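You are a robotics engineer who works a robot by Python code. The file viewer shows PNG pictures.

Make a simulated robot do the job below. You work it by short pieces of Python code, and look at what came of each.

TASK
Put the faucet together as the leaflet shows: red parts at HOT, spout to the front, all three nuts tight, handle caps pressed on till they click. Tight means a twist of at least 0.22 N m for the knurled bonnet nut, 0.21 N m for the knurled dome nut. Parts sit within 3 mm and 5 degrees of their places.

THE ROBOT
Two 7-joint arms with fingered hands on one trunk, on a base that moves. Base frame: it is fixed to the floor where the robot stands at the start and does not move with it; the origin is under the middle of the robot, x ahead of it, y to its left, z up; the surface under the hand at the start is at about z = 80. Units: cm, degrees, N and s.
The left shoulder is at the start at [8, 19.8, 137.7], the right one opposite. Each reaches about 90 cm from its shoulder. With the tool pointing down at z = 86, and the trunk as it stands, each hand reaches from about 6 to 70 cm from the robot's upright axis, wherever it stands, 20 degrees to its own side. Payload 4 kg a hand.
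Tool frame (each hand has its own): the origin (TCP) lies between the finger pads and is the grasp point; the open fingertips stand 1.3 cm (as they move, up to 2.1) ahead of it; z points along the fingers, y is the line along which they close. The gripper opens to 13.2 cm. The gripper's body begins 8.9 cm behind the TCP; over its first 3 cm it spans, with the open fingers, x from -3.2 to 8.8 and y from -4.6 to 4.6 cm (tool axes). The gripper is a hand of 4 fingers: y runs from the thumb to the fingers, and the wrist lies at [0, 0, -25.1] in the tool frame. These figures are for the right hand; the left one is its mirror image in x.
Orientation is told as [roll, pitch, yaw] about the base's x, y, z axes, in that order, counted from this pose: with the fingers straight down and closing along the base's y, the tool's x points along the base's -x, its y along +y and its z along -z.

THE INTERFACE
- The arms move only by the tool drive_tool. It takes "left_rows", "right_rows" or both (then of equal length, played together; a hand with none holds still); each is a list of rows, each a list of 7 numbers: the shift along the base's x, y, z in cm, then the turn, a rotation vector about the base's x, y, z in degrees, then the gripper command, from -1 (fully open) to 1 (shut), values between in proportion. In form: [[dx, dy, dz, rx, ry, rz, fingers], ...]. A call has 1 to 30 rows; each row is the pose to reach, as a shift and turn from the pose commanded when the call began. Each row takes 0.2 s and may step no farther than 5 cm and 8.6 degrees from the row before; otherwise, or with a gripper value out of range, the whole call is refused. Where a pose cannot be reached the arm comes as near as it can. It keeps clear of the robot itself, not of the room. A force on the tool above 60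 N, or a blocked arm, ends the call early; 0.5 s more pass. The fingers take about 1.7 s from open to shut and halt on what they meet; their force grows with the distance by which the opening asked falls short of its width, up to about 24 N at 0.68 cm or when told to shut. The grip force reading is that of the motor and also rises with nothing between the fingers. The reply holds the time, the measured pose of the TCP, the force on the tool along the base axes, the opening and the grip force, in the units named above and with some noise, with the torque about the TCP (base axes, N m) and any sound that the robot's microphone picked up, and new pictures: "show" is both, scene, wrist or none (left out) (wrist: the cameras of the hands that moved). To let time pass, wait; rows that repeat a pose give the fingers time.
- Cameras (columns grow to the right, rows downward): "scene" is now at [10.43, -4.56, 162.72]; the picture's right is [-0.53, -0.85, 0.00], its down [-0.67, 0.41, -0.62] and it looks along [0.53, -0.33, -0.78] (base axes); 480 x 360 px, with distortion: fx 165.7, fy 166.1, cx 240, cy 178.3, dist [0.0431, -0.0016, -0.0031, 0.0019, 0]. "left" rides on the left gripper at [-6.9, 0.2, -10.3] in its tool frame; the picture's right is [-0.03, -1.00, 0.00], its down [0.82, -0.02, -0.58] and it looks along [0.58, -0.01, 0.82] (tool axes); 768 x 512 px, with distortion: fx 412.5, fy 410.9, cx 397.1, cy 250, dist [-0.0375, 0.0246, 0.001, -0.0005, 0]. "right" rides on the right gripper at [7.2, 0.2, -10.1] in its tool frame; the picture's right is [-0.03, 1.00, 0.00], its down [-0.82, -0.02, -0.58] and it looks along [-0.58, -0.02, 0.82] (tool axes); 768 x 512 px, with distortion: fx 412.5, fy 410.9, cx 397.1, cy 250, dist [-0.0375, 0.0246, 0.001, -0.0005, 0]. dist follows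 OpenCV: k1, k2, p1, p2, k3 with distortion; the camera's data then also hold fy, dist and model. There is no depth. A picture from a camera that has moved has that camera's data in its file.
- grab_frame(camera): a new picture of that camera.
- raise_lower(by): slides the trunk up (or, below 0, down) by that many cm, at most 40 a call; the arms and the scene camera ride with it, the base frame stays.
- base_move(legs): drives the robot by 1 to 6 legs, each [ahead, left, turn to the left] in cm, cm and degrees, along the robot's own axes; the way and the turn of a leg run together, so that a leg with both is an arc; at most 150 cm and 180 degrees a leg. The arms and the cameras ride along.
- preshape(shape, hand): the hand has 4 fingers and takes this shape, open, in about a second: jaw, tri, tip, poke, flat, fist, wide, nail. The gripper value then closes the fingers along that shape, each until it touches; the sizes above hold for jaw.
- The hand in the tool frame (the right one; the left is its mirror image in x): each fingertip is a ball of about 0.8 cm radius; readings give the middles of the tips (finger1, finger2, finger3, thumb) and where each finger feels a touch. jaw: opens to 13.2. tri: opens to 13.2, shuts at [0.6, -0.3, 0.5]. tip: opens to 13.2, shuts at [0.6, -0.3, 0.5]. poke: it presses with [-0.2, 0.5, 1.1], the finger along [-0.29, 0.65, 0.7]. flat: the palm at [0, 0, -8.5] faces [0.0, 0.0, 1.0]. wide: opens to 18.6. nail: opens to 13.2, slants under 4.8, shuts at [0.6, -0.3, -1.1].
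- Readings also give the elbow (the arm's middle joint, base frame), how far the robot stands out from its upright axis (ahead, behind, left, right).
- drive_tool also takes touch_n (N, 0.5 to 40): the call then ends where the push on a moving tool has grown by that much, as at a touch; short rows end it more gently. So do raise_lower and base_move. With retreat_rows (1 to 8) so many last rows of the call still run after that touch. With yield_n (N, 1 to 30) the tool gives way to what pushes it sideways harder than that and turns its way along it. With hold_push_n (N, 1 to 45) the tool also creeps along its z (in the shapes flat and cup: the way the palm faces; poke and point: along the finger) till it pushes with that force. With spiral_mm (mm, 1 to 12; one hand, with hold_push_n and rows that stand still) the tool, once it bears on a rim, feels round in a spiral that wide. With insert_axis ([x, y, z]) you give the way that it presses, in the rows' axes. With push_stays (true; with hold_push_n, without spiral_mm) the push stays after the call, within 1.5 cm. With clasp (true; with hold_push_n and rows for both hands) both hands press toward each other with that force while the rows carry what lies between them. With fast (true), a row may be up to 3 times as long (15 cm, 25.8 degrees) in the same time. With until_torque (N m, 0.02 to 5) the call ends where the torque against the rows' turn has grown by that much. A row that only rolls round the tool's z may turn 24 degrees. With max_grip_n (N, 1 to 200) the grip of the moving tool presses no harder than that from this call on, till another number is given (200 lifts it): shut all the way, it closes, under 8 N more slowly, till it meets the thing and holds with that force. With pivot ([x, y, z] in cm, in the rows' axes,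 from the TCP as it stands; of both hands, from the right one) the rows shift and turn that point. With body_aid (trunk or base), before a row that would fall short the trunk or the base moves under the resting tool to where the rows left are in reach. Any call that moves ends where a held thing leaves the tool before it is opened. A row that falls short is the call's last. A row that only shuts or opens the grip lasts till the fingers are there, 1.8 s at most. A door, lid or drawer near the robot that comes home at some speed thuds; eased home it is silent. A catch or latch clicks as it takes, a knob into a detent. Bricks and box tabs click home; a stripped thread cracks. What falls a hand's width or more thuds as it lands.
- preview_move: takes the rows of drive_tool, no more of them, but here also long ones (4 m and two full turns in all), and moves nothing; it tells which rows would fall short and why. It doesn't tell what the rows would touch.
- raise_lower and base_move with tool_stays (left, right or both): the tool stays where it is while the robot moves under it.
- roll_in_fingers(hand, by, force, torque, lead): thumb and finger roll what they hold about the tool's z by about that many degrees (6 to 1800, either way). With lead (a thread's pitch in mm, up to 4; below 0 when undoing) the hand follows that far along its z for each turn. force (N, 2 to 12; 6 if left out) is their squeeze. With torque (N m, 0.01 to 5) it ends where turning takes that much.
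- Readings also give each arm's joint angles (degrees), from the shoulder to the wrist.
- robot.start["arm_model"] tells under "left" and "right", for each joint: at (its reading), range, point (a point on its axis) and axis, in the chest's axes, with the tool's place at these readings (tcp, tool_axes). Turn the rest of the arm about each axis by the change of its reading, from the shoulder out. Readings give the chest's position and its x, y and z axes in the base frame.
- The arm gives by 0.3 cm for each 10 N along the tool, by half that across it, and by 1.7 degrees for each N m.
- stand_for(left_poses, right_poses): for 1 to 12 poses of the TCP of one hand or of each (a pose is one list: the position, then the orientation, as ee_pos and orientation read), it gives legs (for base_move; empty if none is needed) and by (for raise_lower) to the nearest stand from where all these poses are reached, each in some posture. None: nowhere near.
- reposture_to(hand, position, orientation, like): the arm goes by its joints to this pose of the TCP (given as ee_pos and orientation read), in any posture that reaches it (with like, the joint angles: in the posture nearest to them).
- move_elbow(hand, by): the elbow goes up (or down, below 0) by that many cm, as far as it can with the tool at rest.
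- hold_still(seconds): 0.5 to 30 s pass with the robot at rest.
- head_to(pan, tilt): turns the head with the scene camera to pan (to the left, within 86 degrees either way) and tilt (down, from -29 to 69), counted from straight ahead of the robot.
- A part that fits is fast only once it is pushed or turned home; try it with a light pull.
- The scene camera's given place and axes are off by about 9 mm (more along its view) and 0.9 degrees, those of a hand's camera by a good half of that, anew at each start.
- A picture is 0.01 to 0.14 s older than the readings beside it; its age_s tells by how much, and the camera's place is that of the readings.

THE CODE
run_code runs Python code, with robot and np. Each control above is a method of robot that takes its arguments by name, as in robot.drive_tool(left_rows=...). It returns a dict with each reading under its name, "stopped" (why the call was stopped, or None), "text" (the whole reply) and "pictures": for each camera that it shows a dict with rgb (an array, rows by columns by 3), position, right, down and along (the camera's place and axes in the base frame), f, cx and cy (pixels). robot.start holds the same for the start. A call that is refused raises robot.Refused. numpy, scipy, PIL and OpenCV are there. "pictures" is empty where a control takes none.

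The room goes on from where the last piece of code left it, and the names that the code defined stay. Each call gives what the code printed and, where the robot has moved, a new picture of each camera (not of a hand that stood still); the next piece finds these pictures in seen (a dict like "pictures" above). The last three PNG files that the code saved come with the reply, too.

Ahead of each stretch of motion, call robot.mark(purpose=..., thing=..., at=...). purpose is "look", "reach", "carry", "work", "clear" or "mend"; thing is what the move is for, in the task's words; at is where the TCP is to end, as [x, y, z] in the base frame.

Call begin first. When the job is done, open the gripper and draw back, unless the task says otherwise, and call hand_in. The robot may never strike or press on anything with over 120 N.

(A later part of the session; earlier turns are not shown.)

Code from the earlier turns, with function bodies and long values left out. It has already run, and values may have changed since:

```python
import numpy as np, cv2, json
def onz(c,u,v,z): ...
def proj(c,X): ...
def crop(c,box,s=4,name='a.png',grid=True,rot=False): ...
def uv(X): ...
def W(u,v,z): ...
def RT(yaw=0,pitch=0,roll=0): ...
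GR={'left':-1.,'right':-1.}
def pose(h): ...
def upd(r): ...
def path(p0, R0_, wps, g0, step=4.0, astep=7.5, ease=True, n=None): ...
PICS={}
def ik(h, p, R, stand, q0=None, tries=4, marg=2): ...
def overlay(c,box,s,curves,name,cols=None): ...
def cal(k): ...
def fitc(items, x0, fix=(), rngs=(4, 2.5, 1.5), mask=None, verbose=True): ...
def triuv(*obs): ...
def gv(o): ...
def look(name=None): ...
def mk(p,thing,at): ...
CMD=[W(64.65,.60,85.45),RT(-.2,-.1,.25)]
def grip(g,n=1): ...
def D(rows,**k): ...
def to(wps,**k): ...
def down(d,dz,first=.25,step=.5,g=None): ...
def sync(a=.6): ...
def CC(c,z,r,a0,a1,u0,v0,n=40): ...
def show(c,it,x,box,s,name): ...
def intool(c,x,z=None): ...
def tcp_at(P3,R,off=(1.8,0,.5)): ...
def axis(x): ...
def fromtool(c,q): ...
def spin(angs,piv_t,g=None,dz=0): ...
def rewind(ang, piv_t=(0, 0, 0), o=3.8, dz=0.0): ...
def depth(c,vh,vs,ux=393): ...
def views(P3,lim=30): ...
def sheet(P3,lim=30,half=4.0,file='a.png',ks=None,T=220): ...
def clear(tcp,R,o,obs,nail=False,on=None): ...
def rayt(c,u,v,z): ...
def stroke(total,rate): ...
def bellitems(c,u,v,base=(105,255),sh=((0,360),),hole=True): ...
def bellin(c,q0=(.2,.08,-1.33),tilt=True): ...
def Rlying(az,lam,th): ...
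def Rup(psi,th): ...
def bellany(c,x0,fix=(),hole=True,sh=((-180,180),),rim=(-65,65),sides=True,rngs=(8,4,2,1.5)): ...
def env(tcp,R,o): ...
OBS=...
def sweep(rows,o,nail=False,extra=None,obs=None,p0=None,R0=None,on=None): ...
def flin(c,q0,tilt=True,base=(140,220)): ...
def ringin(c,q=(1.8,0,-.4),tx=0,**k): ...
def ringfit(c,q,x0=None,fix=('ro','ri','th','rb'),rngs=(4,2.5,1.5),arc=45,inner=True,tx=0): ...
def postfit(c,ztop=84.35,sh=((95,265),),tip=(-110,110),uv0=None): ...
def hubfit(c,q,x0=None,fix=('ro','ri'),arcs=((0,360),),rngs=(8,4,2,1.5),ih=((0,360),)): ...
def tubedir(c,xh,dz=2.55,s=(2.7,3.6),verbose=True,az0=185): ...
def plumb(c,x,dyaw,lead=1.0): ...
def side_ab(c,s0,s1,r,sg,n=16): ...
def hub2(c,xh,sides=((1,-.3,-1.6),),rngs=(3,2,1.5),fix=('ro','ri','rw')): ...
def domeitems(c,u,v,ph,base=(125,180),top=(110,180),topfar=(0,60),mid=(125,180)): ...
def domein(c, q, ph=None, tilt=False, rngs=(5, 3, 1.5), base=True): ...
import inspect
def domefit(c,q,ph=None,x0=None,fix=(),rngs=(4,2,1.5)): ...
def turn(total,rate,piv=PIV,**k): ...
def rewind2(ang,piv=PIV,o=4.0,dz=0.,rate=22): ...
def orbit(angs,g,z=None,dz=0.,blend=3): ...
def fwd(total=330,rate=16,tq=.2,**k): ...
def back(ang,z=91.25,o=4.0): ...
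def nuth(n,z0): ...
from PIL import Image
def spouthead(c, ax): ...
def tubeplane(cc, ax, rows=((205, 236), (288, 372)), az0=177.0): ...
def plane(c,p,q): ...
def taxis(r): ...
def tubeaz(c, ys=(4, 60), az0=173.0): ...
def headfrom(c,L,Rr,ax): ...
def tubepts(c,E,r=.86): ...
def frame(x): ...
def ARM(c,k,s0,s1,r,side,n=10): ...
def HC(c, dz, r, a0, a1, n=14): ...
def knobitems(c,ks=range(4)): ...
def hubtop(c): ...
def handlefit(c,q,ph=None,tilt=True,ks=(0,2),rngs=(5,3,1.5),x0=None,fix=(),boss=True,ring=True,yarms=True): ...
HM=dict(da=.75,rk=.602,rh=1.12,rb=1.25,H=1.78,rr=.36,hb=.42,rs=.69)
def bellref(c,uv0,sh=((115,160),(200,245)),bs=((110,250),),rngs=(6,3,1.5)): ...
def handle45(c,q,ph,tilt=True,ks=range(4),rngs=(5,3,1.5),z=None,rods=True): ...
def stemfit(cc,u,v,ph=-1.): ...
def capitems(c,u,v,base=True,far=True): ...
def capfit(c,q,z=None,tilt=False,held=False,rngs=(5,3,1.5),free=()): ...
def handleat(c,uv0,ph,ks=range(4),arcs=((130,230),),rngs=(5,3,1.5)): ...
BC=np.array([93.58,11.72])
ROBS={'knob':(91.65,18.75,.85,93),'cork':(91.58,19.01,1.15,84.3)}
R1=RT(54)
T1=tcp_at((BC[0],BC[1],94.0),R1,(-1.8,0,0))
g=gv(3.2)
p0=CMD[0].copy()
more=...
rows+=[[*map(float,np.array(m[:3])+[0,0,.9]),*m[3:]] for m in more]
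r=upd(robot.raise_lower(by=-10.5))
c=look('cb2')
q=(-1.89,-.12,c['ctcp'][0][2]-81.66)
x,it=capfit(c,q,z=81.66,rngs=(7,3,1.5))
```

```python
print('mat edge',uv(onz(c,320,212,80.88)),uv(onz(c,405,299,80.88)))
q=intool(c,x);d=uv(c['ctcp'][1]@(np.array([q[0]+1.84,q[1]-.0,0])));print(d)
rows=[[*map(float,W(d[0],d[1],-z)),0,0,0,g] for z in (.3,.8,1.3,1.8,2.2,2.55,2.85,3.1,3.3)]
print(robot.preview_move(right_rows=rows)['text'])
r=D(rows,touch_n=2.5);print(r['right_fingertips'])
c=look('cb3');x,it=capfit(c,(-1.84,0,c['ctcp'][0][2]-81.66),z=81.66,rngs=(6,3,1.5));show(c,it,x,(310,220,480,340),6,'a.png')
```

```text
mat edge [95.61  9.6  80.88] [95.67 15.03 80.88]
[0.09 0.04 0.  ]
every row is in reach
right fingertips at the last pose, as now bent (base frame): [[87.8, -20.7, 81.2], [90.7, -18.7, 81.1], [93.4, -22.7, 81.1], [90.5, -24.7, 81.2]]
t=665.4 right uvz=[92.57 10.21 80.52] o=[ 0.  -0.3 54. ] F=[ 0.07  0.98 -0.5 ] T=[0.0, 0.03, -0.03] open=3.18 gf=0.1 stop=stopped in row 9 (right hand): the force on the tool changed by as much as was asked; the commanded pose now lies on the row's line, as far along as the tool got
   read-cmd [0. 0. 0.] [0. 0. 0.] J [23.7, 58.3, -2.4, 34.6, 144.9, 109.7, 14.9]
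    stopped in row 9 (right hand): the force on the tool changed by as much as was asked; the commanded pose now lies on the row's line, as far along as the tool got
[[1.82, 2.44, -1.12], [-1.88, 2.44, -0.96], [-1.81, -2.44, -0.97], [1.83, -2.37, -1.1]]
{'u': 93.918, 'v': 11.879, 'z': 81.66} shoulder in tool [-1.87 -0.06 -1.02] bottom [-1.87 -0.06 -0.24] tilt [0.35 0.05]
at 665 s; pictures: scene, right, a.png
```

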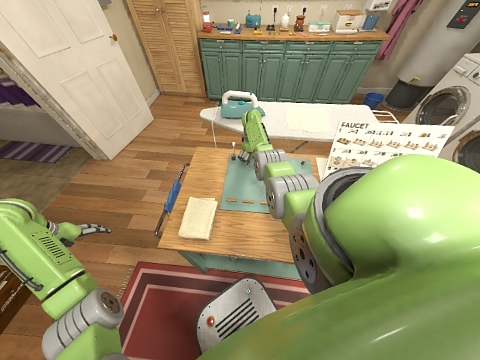

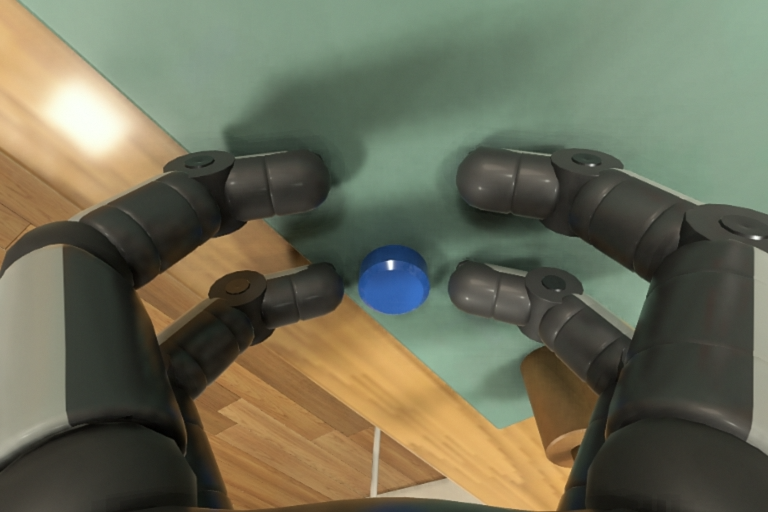

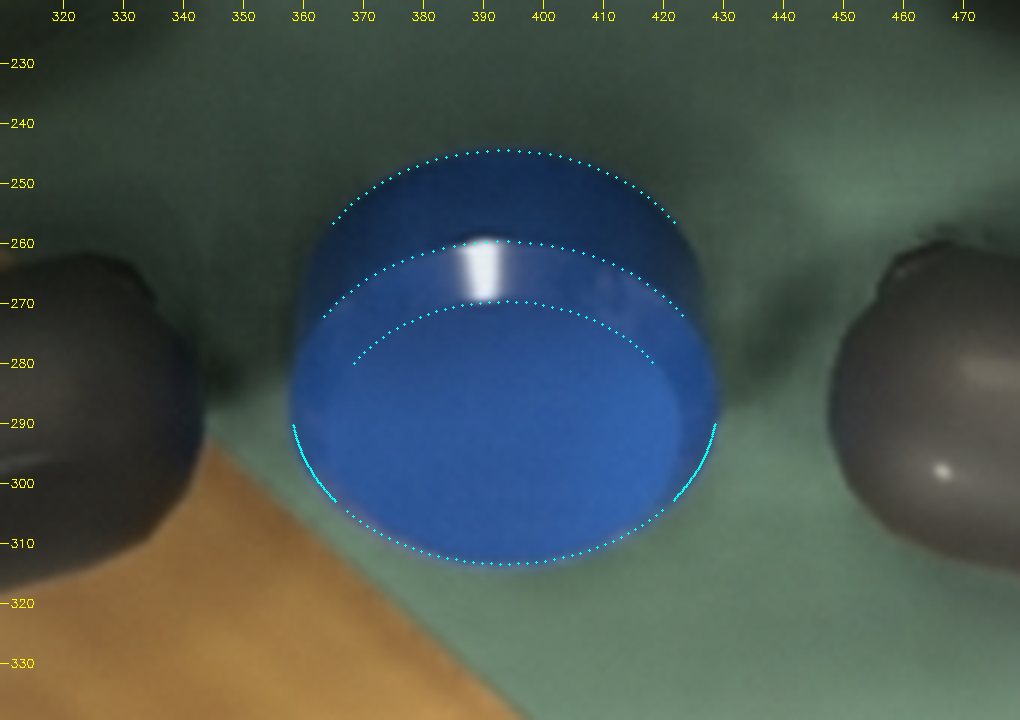

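```python
r=D(grip(g,1)+grip(1,8),max_grip_n=5,hold_push_n=3);print(r['right_fingertips'])
mk('carry','blue handle cap',W(58.7,-57.7,90.5))
r=D([[0,0,z,0,0,0,1.] for z in (.5,1.3,2.1)]);print(r['right_fingertips'])
c=look('cb4');x,it=capfit(c,(-1.87,-.03,-1.08),held=True,tilt=True);show(c,it,x,(310,200,480,340),6,'a.png')
```

```text
t=668.7 right uvz=[92.65 10.26 80.32] o=[ 0.  -0.3 54. ] F=[0.11 0.57 1.6 ] T=[0.01, -0.01, 0.0] open=0.72 gf=5.1 stop=None
   read-cmd [0. 0. 0.] [0. 0. 0.] J [23.8, 58.9, -2.8, 33.9, 145.3, 108.9, 15.3]
    right_touch: [-, [-1.8, 1.24, -1.0], [-1.93, -1.15, -1.06], -]
[[1.79, 0.45, -1.24], [-1.8, 1.77, -1.08], [-1.81, -1.62, -1.05], [1.8, -0.82, -1.19]]
t=669.7 right uvz=[92.6  10.23 80.9 ] o=[ 0.  -0.3 54. ] F=[-0.54  0.02  0.6 ] T=[0.02, -0.01, -0.04] open=0.72 gf=4.8 stop=stopped in row 3 (right hand): the held thing left the tool; the commanded pose is now the measured one
   read-cmd [0. 0. 0.] [0. 0. 0.] J [23.7, 58.0, -1.7, 35.0, 144.3, 110.8, 14.4]
    right_touch: [-, [-1.86, 1.24, -1.07], [-1.89, -0.98, -1.13], -]
    stopped in row 3 (right hand): the held thing left the tool; the commanded pose is now the measured one
[[1.79, 0.45, -1.24], [-1.8, 1.77, -1.08], [-1.81, -1.62, -1.05], [1.8, -0.82, -1.19]]
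{'u': 93.856, 'v': 11.815, 'z': 82.256, 'a': -0.011, 'b': 0.002} shoulder in tool [-1.84  0.04 -1.2 ] bottom [-1.84  0.05 -0.42] tilt [0.58 0.61]
at 670 s; pictures: scene, right, a.png
```

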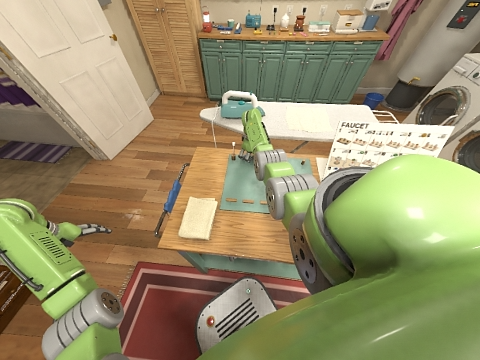

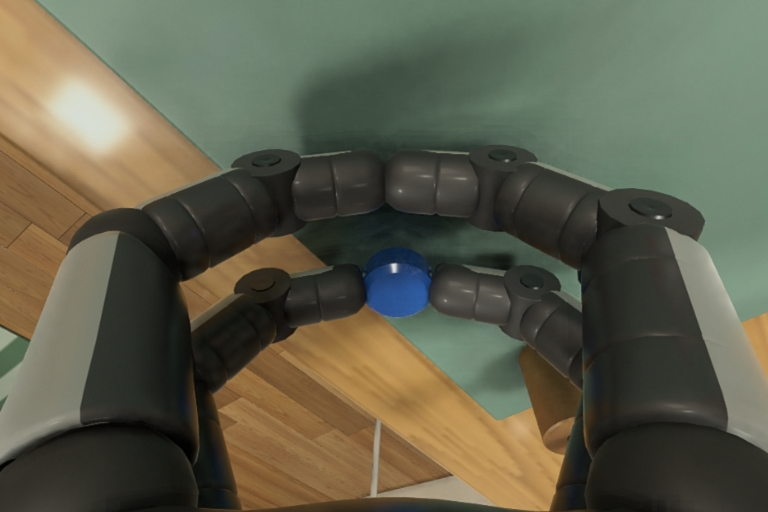

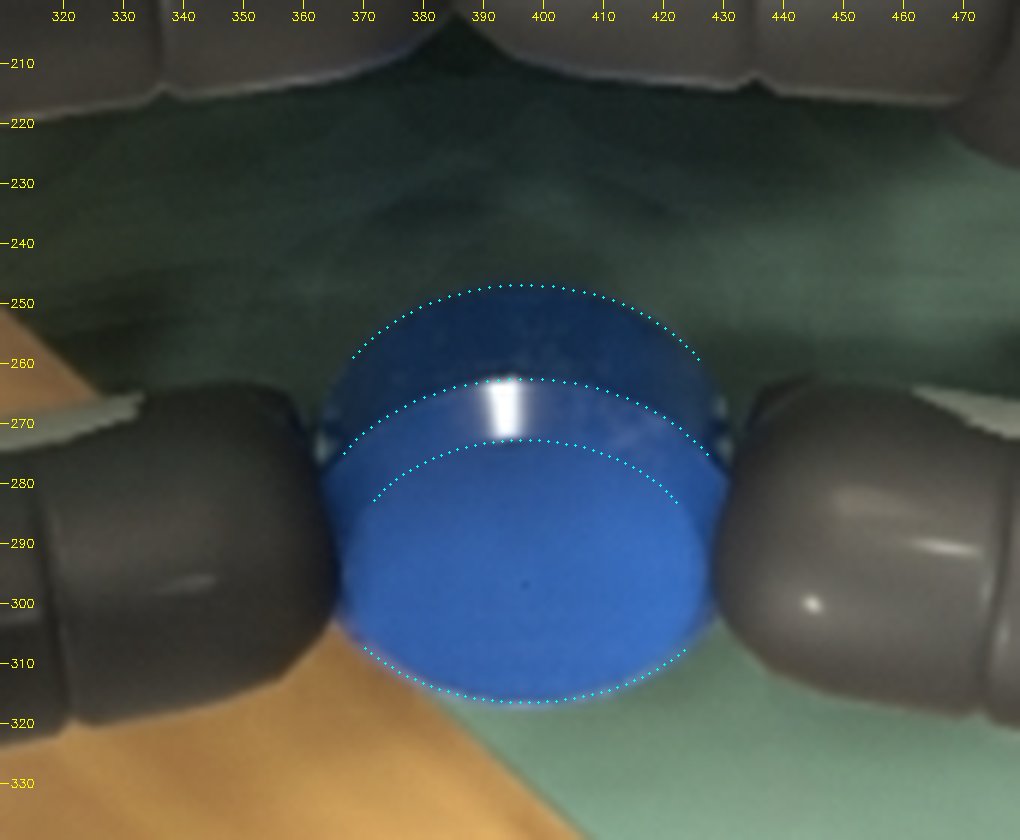

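```python
r=upd(robot.raise_lower(by=9.5));sync(1);print(r['stopped'],uv(pose('right')[0]),r['chest position'],r['right_joint angles'],r['right_touch'] if 'right_touch' in r else None,r['right_finger_force'])
c=look('cb5');x,it=capfit(c,(-1.84,.04,-1.15),held=True,tilt=True);show(c,it,x,(310,200,480,340),6,'a.png')
R1=RT(44);T1=tcp_at((59.98,-56.38,92.2),R1,(-1.84,.04,-.4));print(T1)
rows=to([((82,-6,89),RT(51)),((70,-24,91),RT(48)),((66,-42,94),RT(46)),((61.5,-55,93.5),R1),((T1[0]+.3,T1[1]+.3,92.6),R1),(T1,R1)],step=3.8)
print(len(rows),robot.preview_move(right_rows=rows)['text']);print(sweep(rows,2,nail=True,on=0,obs={**OBS,**ROBS,'arms':(60.4,-36.05,3.4,90.25),'arms2':(59.95,-56.4,3.4,90.25)}))
```

```text
None [92.48 10.2  90.31] [16.43, 0.39, 133.99] [23.7, 57.8, -1.1, 34.5, 144.4, 110.7, 14.5] [None, [-1.82, 1.24, -1.04], [-1.92, -1.03, -1.09], None] 4.6
{'u': 93.851, 'v': 11.918, 'z': 91.635, 'a': 0.005, 'b': 0.005} shoulder in tool [-1.86  0.05 -1.18] bottom [-1.87  0.04 -0.4 ] tilt [-0.16 -0.1 ]
[ 58.68 -57.69  91.8 ]
23 every row is in reach
right fingertips at the last pose, as now bent (base frame): [[34.0, -74.5, 93.2], [36.7, -71.7, 93.1], [38.1, -74.9, 93.1], [34.5, -75.6, 93.2]]
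{'nut': (2.46, 17), 'hb': (1.27, 22), 'arms2': (1.86, 22)}
at 674 s; pictures: scene, right, left, a.png
```

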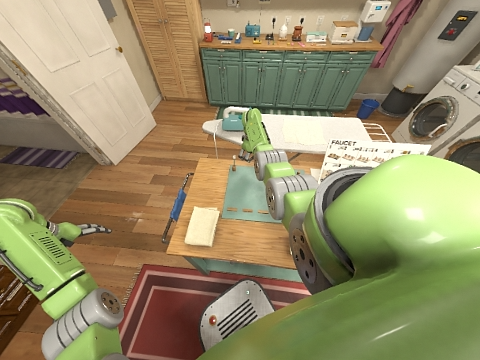

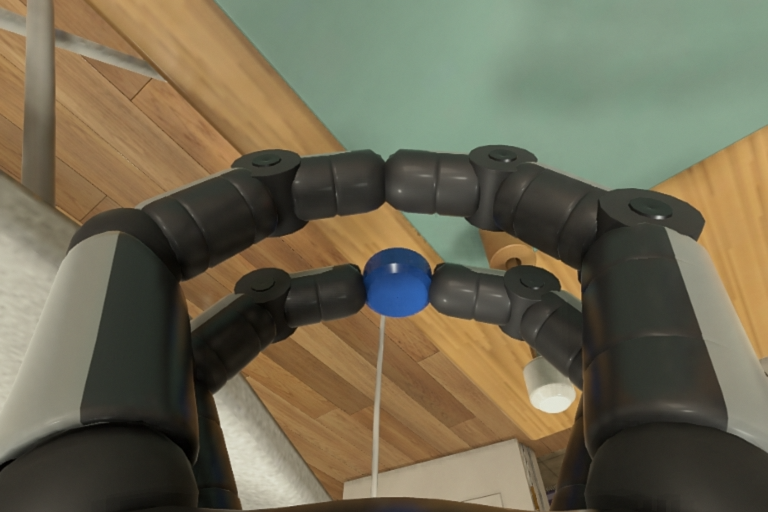

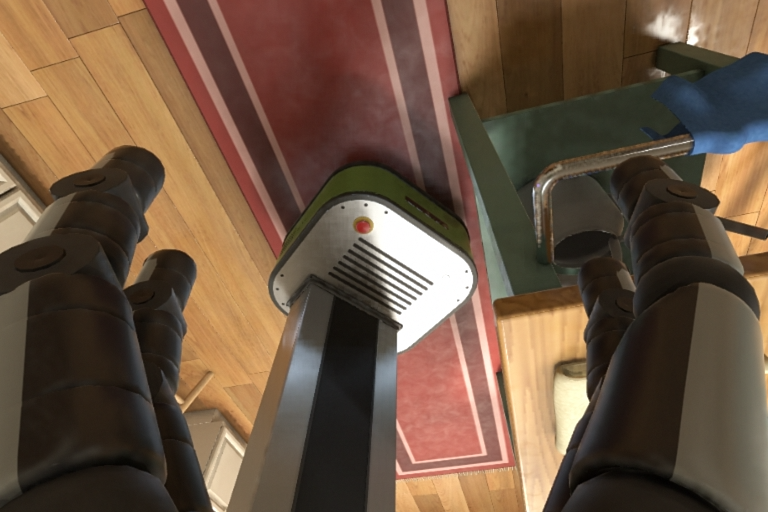

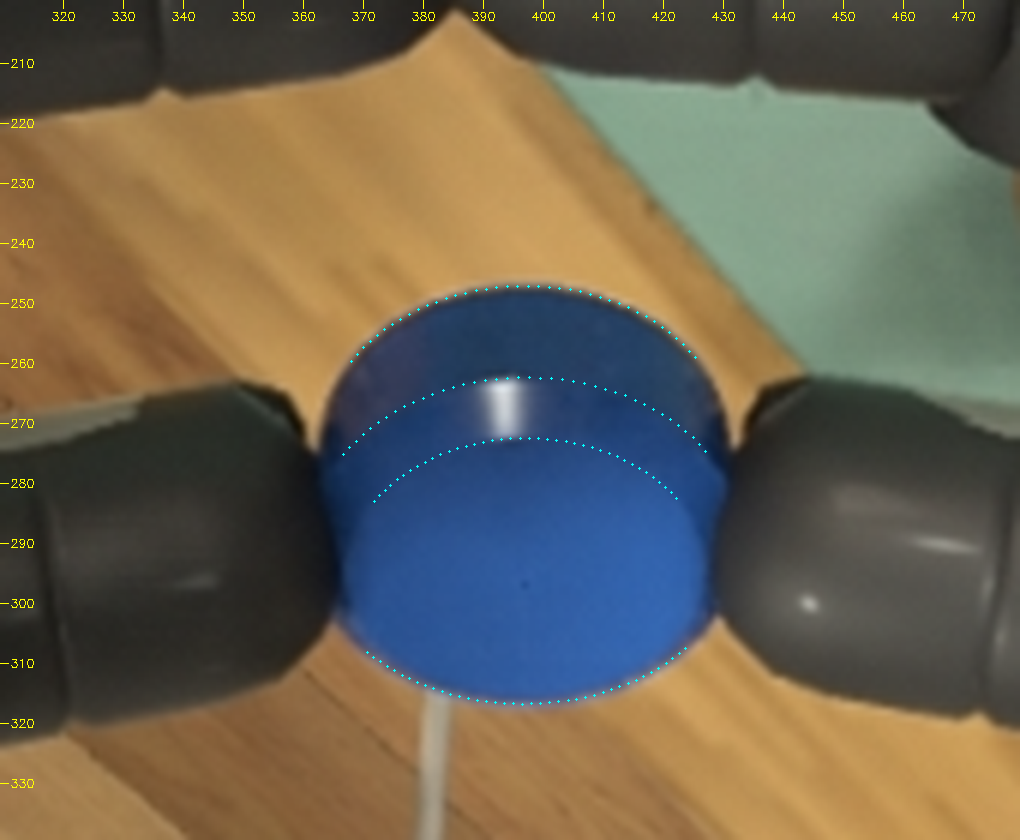

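```python
T1=tcp_at((59.98,-56.38,92.8),R1,(-1.86,.04,-.4))
rows=to([((82,-6,88.5),RT(51)),((70,-24,90.5),RT(48)),((66,-42,93.8),RT(46)),((61.5,-55,93.5),R1),((T1[0]+.3,T1[1]+.3,93.1),R1),(T1,R1)],step=3.8)
r=D(rows);print(r['right_fingertips'])
c=look('cb6');x,it=capfit(c,(-1.86,.04,-1.17),held=True,tilt=True);crop(c,(290,160,500,340),5,'a.png')
```

```text
t=681.5 right uvz=[ 58.83 -57.59  92.58] o=[-0.1 -0.2 44. ] F=[-0.12 -0.26  0.9 ] T=[0.01, 0.0, -0.02] open=0.71 gf=5.0 stop=None
   read-cmd [0.16 0.11 0.18] [-0.1 -0.2  0. ] J [102.4, 42.3, 17.8, 39.6, 137.3, 123.6, -61.4]
    right_touch: [-, [-1.82, 1.1, -1.08], [-1.91, -0.95, -1.05], -]
[[1.79, 0.45, -1.24], [-1.77, 1.64, -1.16], [-1.81, -1.62, -1.05], [1.8, -0.82, -1.19]]
{'u': 60.135, 'v': -56.347, 'z': 93.751, 'a': -0.018, 'b': 0.029} shoulder in tool [-1.88  0.01 -1.11] bottom [-1.88  0.04 -0.33] tilt [-0.35  2.05]
at 682 s; pictures: scene, right, a.png
```

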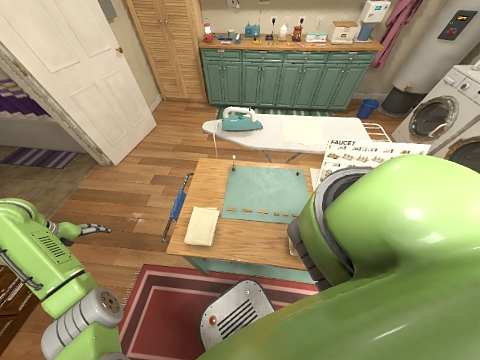

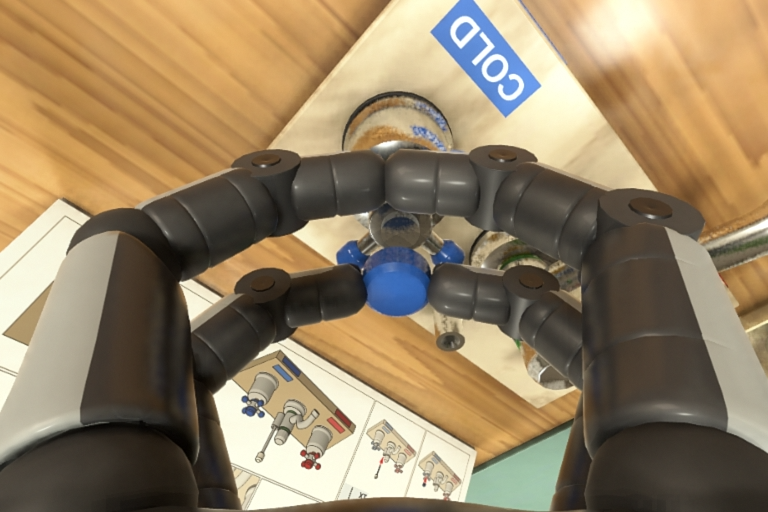

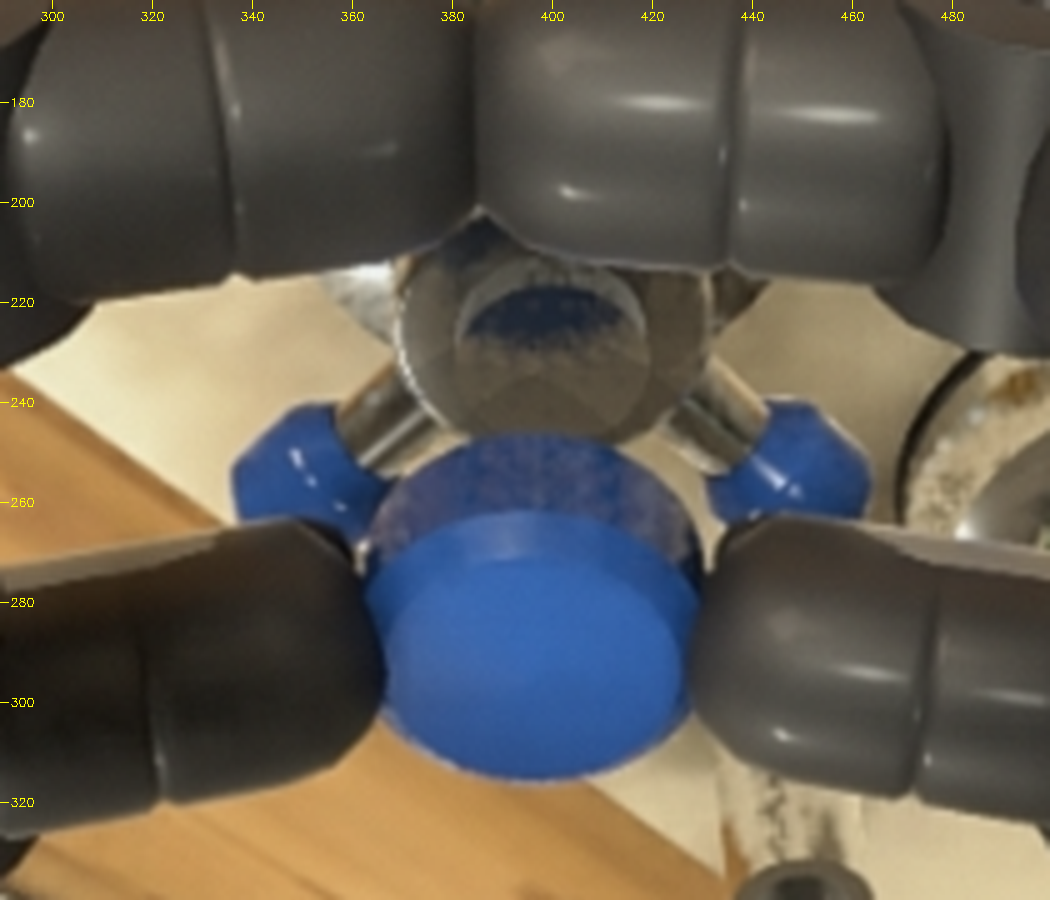

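```python
P=uv(onz(c,400,231,90.83))
it2=[CC(c,'z+.383',.705,0,360,*P[:2]),CC(c,'z',1.125,40,110,*P[:2]),CC(c,'z',1.125,250,320,*P[:2])]
for fx in (('z',),()):
    xb=fitc(it2,dict(u=P[0],v=P[1],z=90.45),fix=fx,rngs=(3,2,1.5));print(intool(c,xb,xb['z']+.383))
x1,x2,cu=bellref(c,(60.05,-56.3),sh=((170,190),),bs=((115,245),))
overlay(c,(330,195,470,320),7,[proj(c,f(xb)) for _,f in it2]+[proj(c,f(x)) for _,f in it],'a.png')
x,it=capfit(c,(-1.86,.04,-1.15),held=True,z=c['ctcp'][0][2]+1.15)
```

```text
{'u': 59.893, 'v': -56.361, 'z': 90.45} n 99 med 0.42
[-1.69  0.18  1.81]
{'u': 59.948, 'v': -56.296, 'z': 90.279} n 102 med 0.29
[-1.77  0.19  1.98]
shoulder 59.96 -56.37 [-1.73  0.13  2.54] base 59.99 -56.31 [-1.79  0.15  2.54]
{'u': 60.116, 'v': -56.368, 'z': np.float64(93.788)} shoulder in tool [-1.85  0.01 -1.15] bottom [-1.85  0.01 -0.37] tilt [0.07 0.16]
at 682 s; pictures: a.png
```

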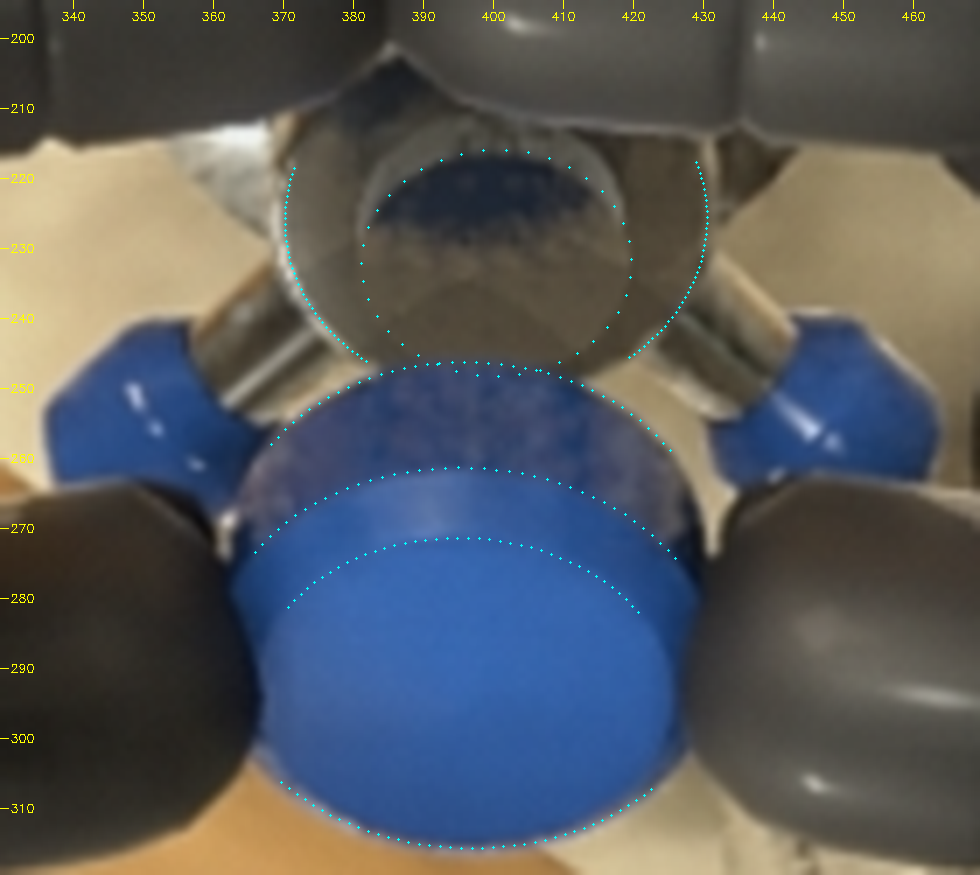

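```python
r=D(down((-.15,.06),2.7,first=.25,step=.35),touch_n=2.0);print(r['right_fingertips'],r.get('heard'))
c=look('cb7');x,it=capfit(c,(-1.86,.02,-1.12),held=True,tilt=True)
P=fromtool(c,(-1.84,.03,0));it2=[CC(c,88.67,1.25,150,210,*P[:2])]+knobitems(c,(2,3))
xh=fitc(it2,dict(u=P[0],v=P[1],z=90.45,ph=-1,**HM),fix=tuple(HM)+('z',),rngs=(5,3,1.5),verbose=False);print(intool(c,xh,90.83),xh['ph'])
x1,x2,cu=bellref(c,(60.0,-56.3),sh=((170,190),),bs=((125,235),))
overlay(c,(300,190,490,330),5,[proj(c,f(xh)) for _,f in it2]+[proj(c,f(x)) for _,f in it],'a.png')
```

```text
t=686.1 right uvz=[ 58.72 -57.6   90.07] o=[-0.2 -0.1 44. ] F=[ 0.18 -1.1   0.1 ] T=[0.0, -0.02, -0.04] open=0.71 gf=4.6 stop=stopped in row 8 (right hand): the force on the tool changed by as much as was asked; the commanded pose now lies on the row's line, as far along as the tool got
   read-cmd [0. 0. 0.] [0. 0. 0.] J [102.5, 42.8, 14.4, 39.2, 140.3, 118.4, -58.5]
    right_touch: [-, [-1.83, 1.05, -1.03], [-1.81, -1.09, -1.0], -]
    heard: snap
    stopped in row 8 (right hand): the force on the tool changed by as much as was asked; the commanded pose now lies on the row's line, as far along as the tool got
[[1.79, 0.45, -1.24], [-1.77, 1.65, -1.18], [-1.81, -1.62, -1.05], [1.8, -0.82, -1.19]] snap
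{'u': 59.771, 'v': -56.578, 'z': 91.552, 'a': -0.049, 'b': -0.056} shoulder in tool [-1.52  0.   -1.52] bottom [-1.46  0.   -0.74] tilt [ 4.32 -0.05]
[-1.76 -0.03 -0.8 ] -1.97449894382902
shoulder 59.84 -56.3 [-1.76  0.16 -0.07] base 59.92 -56.26 [-1.85  0.13 -0.07]
at 686 s; pictures: scene, right, a.png
```

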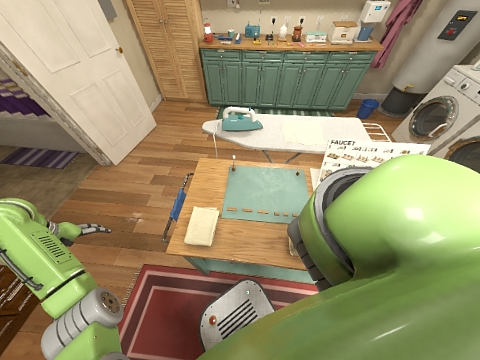

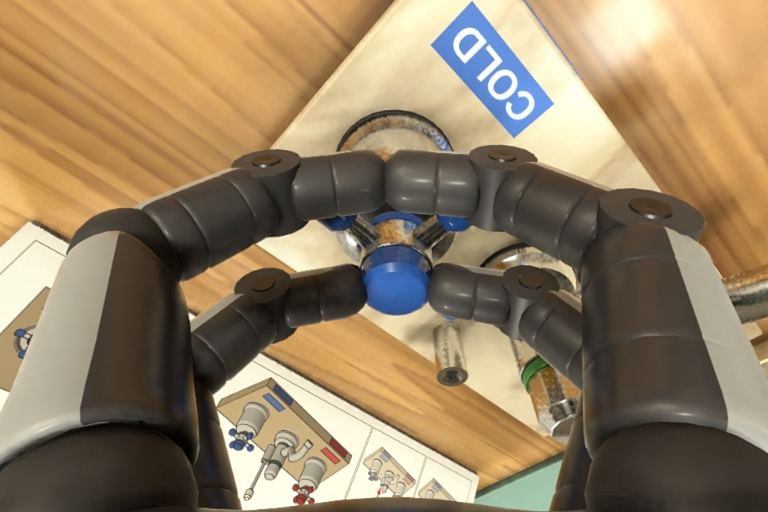

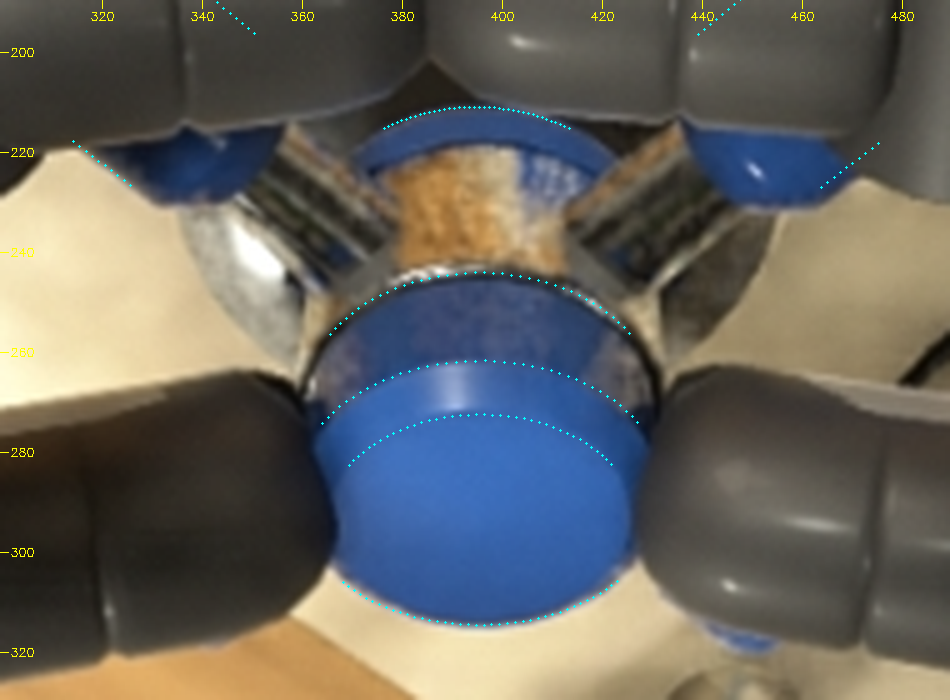

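```python
mk('work','blue handle cap',CMD[0])
r=D(grip(1,5),hold_push_n=7,max_grip_n=8);print(r.get('heard'))
c=look('cb8')
r=D([[0,0,z,0,0,0,1.] for z in (.25,.5,.7,.7,.7)],touch_n=12);print(r.get('heard'))
c=look('cb9')
for n in ('cb7','cb8','cb9'):
    a=PICS[n]['rgb'][50:330,388:402].astype(float).mean(1);gr=np.abs(np.diff(a,axis=0)).sum(1)
    def pk(lo,hi): w=gr[lo-50:hi-50]**2;return round((w*(np.arange(lo,hi)+.5)).sum()/w.sum(),2)
    print(n,'gasket',pk(104,112),'ring',pk(215,222),'hub edge',pk(239,248),'cap far',pk(310,320),uv(cal(n)['ctcp'][0]))
ims=[np.array(Image.fromarray(PICS[n]['rgb']).crop((340,95,450,325)).resize((440,920),Image.LANCZOS)) for n in ('cb7','cb8','cb9')];Image.fromarray(np.hstack(ims)).save('a.png')
```

```text
t=688.0 right uvz=[ 58.73 -57.65  89.95] o=[-0.3 -0.3 44. ] F=[-0.82 -0.08  2.8 ] T=[0.02, -0.06, 0.03] open=0.65 gf=7.8 stop=None
   read-cmd [0. 0. 0.] [0. 0. 0.] J [102.6, 43.2, 13.9, 38.8, 140.8, 117.8, -58.2]
    right_touch: [-, [-1.89, 1.08, -0.86], [-1.86, -1.05, -0.82], -]
None
t=689.3 right uvz=[ 58.65 -57.62  89.99] o=[-0.2  0.  44. ] F=[ 0.62 -0.84 -0.8 ] T=[-0.01, 0.01, 0.01] open=0.63 gf=8.7 stop=None
   read-cmd [-0.08  0.04 -0.66] [ 0.1  0.3 -0. ] J [102.5, 42.5, 14.6, 39.3, 140.1, 118.7, -58.6]
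    right_touch: [-, [-1.88, 1.18, -0.96], [-1.79, -1.08, -0.85], -]
None
cb7 gasket 109.56 ring 219.0 hub edge 244.25 cap far 314.71 [ 58.69 -57.64  90.03]
cb8 gasket 109.86 ring 220.88 hub edge 246.22 cap far 317.36 [ 58.71 -57.74  89.86]
cb9 gasket 108.69 ring 218.44 hub edge 243.53 cap far 314.12 [ 58.76 -57.65  90.16]
at 689 s; pictures: scene, a.png
```

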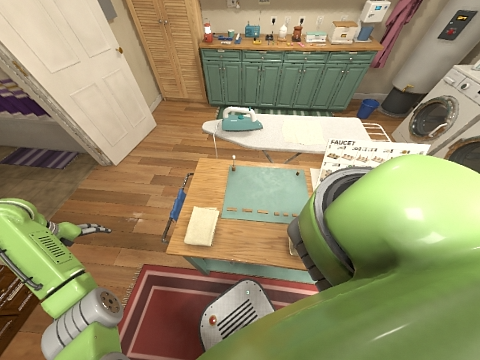

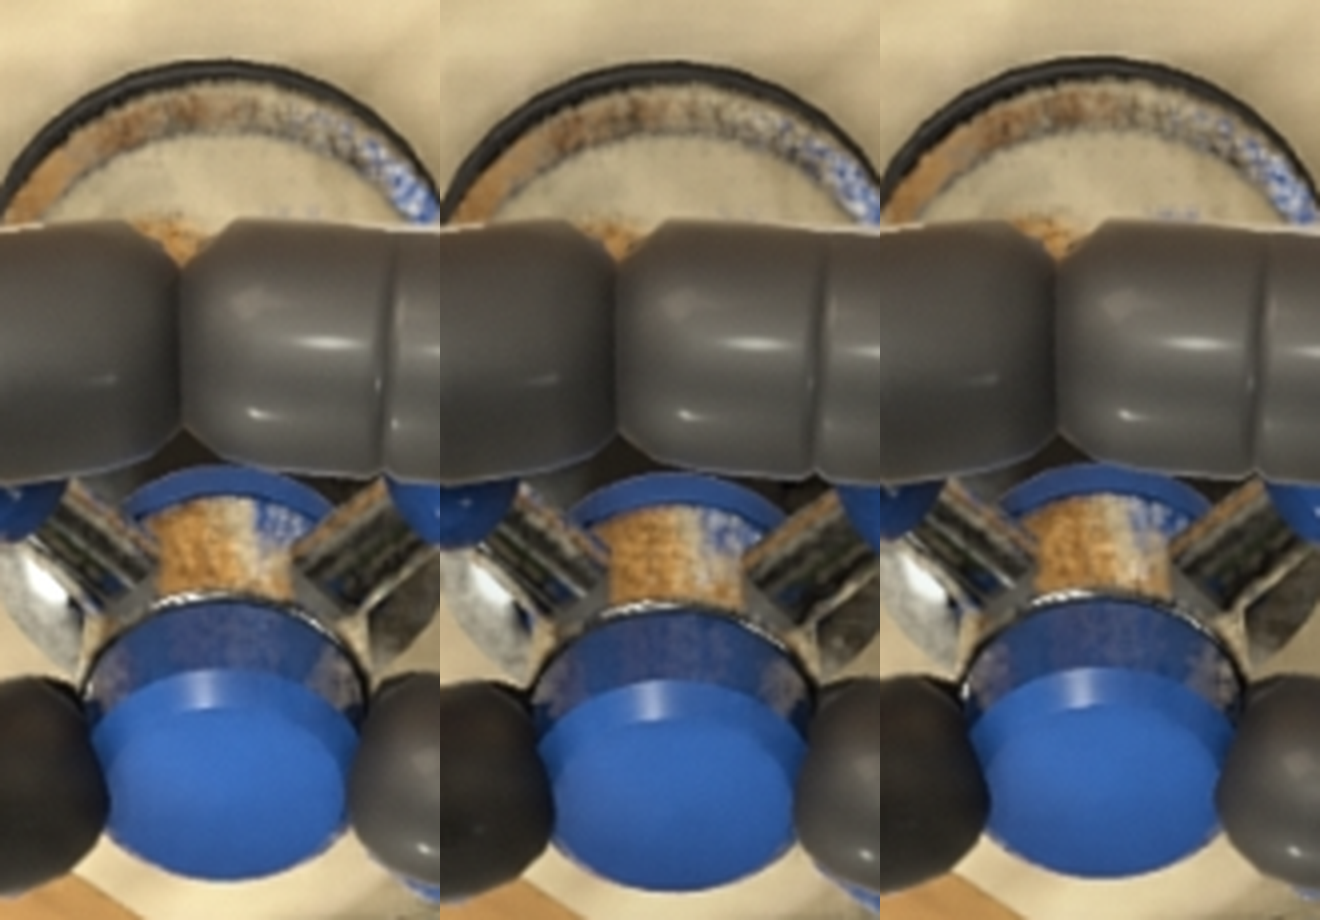

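```python
r=D([[0,0,z,0,0,0,1.] for z in (.15,.27,.27,.27)],touch_n=4);print(r.get('heard'))
c=look('cb10')
for n in ('cb9','cb10'):
    a=PICS[n]['rgb'][50:330,388:402].astype(float).mean(1);gr=np.abs(np.diff(a,axis=0)).sum(1)
    print(n,'gasket',pk(103,112),'ring',pk(215,222),'hub edge',pk(239,248),'cap far',pk(310,320),uv(cal(n)['ctcp'][0]))
ims=[np.array(Image.fromarray(PICS[n]['rgb']).crop((340,95,450,325)).resize((440,920),Image.LANCZOS)) for n in ('cb9','cb10')];Image.fromarray(np.hstack(ims)).save('a.png')
```

```text
t=693.0 right uvz=[ 58.55 -57.61  90.49] o=[-0.3  0.  44. ] F=[ 0.36 -0.4  -1.  ] T=[0.0, 0.01, 0.0] open=0.62 gf=7.9 stop=None
   read-cmd [-0.18  0.04 -0.43] [ 0.   0.3 -0. ] J [102.5, 42.1, 15.5, 39.7, 139.6, 119.6, -59.2]
    right_touch: [-, [-1.89, 1.06, -0.77], [-1.81, -1.13, -0.76], -]
None
cb9 gasket 108.69 ring 218.44 hub edge 243.53 cap far 314.12 [ 58.76 -57.65  90.16]
cb10 gasket 106.83 ring 217.28 hub edge 243.13 cap far 313.1 [ 58.7  -57.51  90.43]
at 693 s; pictures: scene, right, a.png
```

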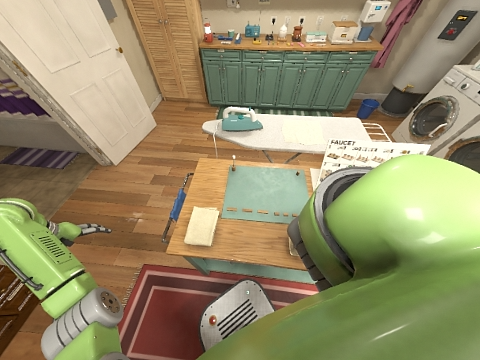

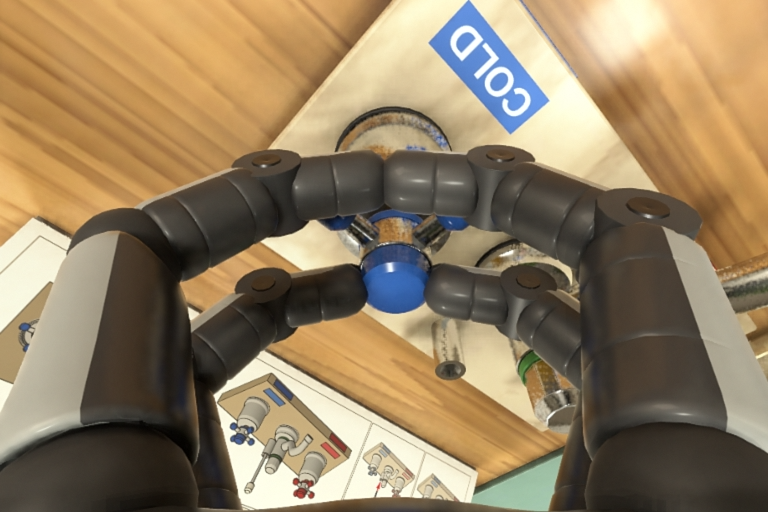

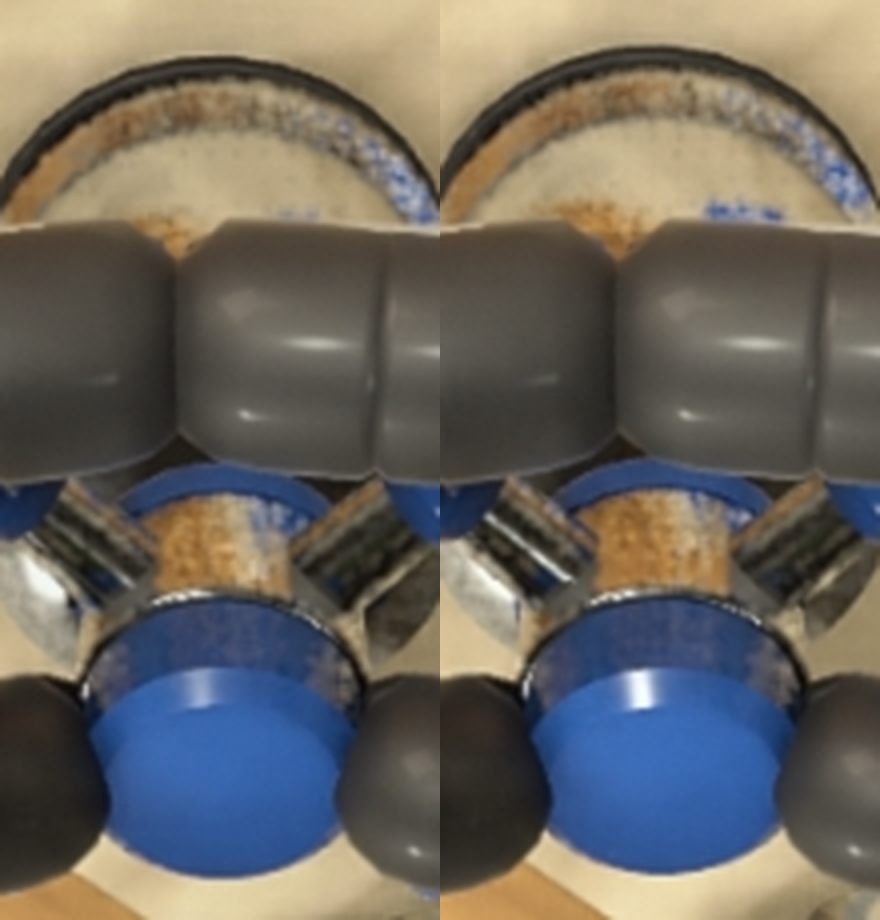

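```python
r=D([[0,0,-z,0,0,0,1.] for z in (.15,.3,.45,.58,.7)],touch_n=3);sync(1)
c=look('cb11');a=c['rgb'][50:330,388:402].astype(float).mean(1);gr=np.abs(np.diff(a,axis=0)).sum(1)
print('gasket',pk(103,112),'ring',pk(215,222),'hub edge',pk(239,248),'cap far',pk(310,320),uv(c['ctcp'][0]))
print(views((91.8,18.6,92),35));sheet((91.8,18.6,91),35,3,'a.png',T=250)
crop(cal('cb5'),(470,220,600,425),5,'b.png')
```

```text
t=696.8 right uvz=[ 58.69 -57.63  90.15] o=[-0.2 -0.1 44. ] F=[-0.32 -0.01  1.2 ] T=[-0.01, 0.01, 0.01] open=0.63 gf=8.2 stop=stopped in row 5 (right hand): the force on the tool changed by as much as was asked; the commanded pose now lies on the row's line, as far along as the tool got
   read-cmd [0. 0. 0.] [0. 0. 0.] J [102.6, 43.0, 14.3, 38.9, 140.4, 118.3, -58.5]
    right_touch: [-, [-1.93, 1.11, -0.76], [-1.81, -1.05, -0.81], -]
    stopped in row 5 (right hand): the force on the tool changed by as much as was asked; the commanded pose now lies on the row's line, as far along as the tool got
gasket 109.32 ring 217.88 hub edge 243.22 cap far 313.47 [ 58.76 -57.66  90.16]
[('nb0', array([606., 179.]), np.float64(29.3), 54), ('nb1', array([434., 215.]), np.float64(27.5), 59), ('nb2', array([451., 306.]), np.float64(20.5), 47), ('be6', array([490., 460.]), np.float64(16.5), 27), ('cb1', array([527., 341.]), np.float64(18.7), 40), ('cb5', array([556., 410.]), np.float64(16.7), 31)]
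at 697 s; pictures: scene, right, a.png, b.png
```

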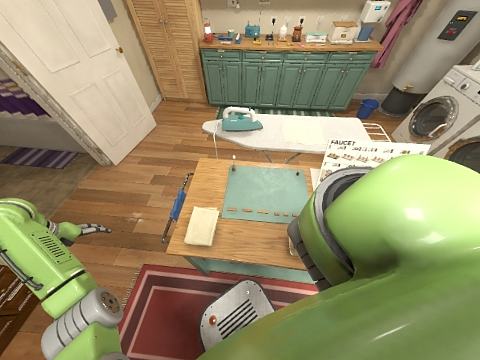

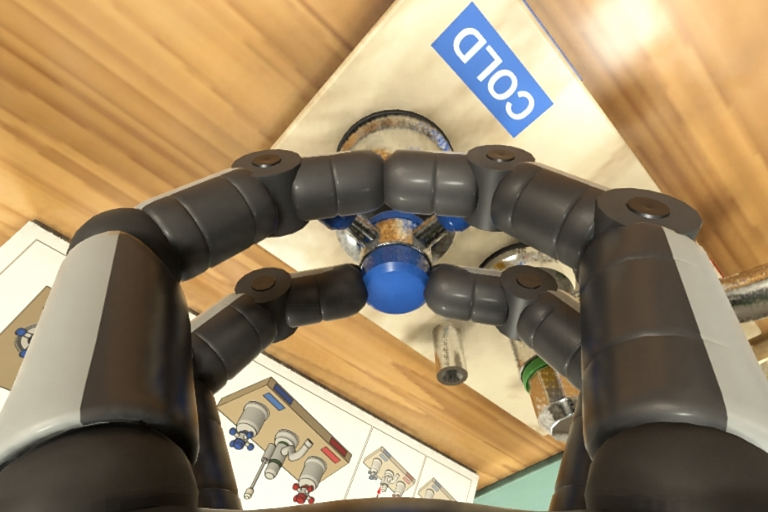

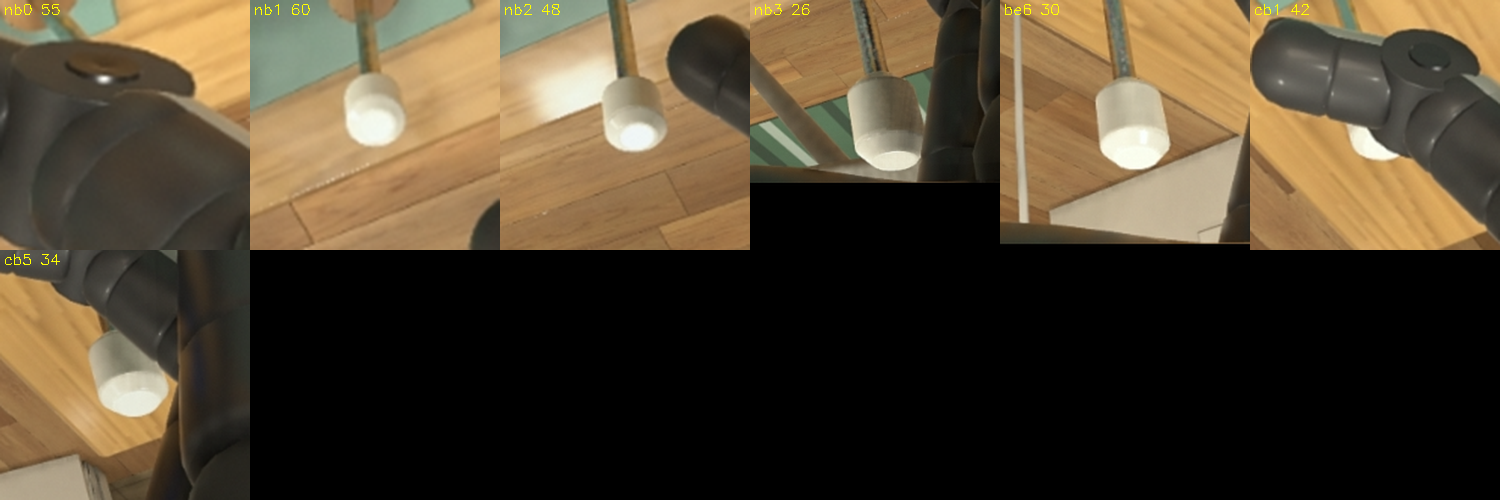

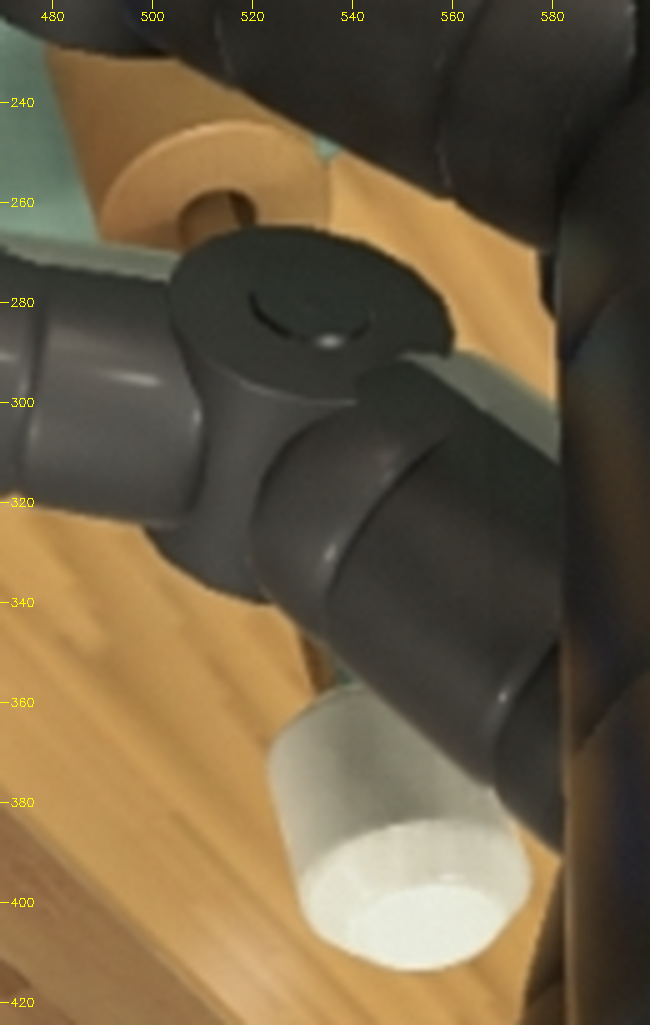

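```python
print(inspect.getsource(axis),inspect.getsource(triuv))
for n in ('nb1','nb2','be6','nb3'):
    cc=cal(n);print(n,proj(cc,W(91.8,18.6,92)))
ims=[]
for n in ('nb2','be6','nb3'):
    cc=cal(n);q=proj(cc,W(91.75,18.7,91));crop(cc,(int(q[0]-45),int(q[1]-50),int(q[0]+45),int(q[1]+60)),6,'t.png');ims.append(np.array(Image.open('t.png')))
Image.fromarray(np.hstack(ims)).save('a.png')
```

```text
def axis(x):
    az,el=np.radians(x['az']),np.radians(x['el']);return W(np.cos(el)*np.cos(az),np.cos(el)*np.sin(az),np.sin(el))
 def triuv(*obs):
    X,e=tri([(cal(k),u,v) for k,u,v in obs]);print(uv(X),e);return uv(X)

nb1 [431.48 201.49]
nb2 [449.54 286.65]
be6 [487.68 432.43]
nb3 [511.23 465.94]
at 697 s; pictures: t.png, a.png
```

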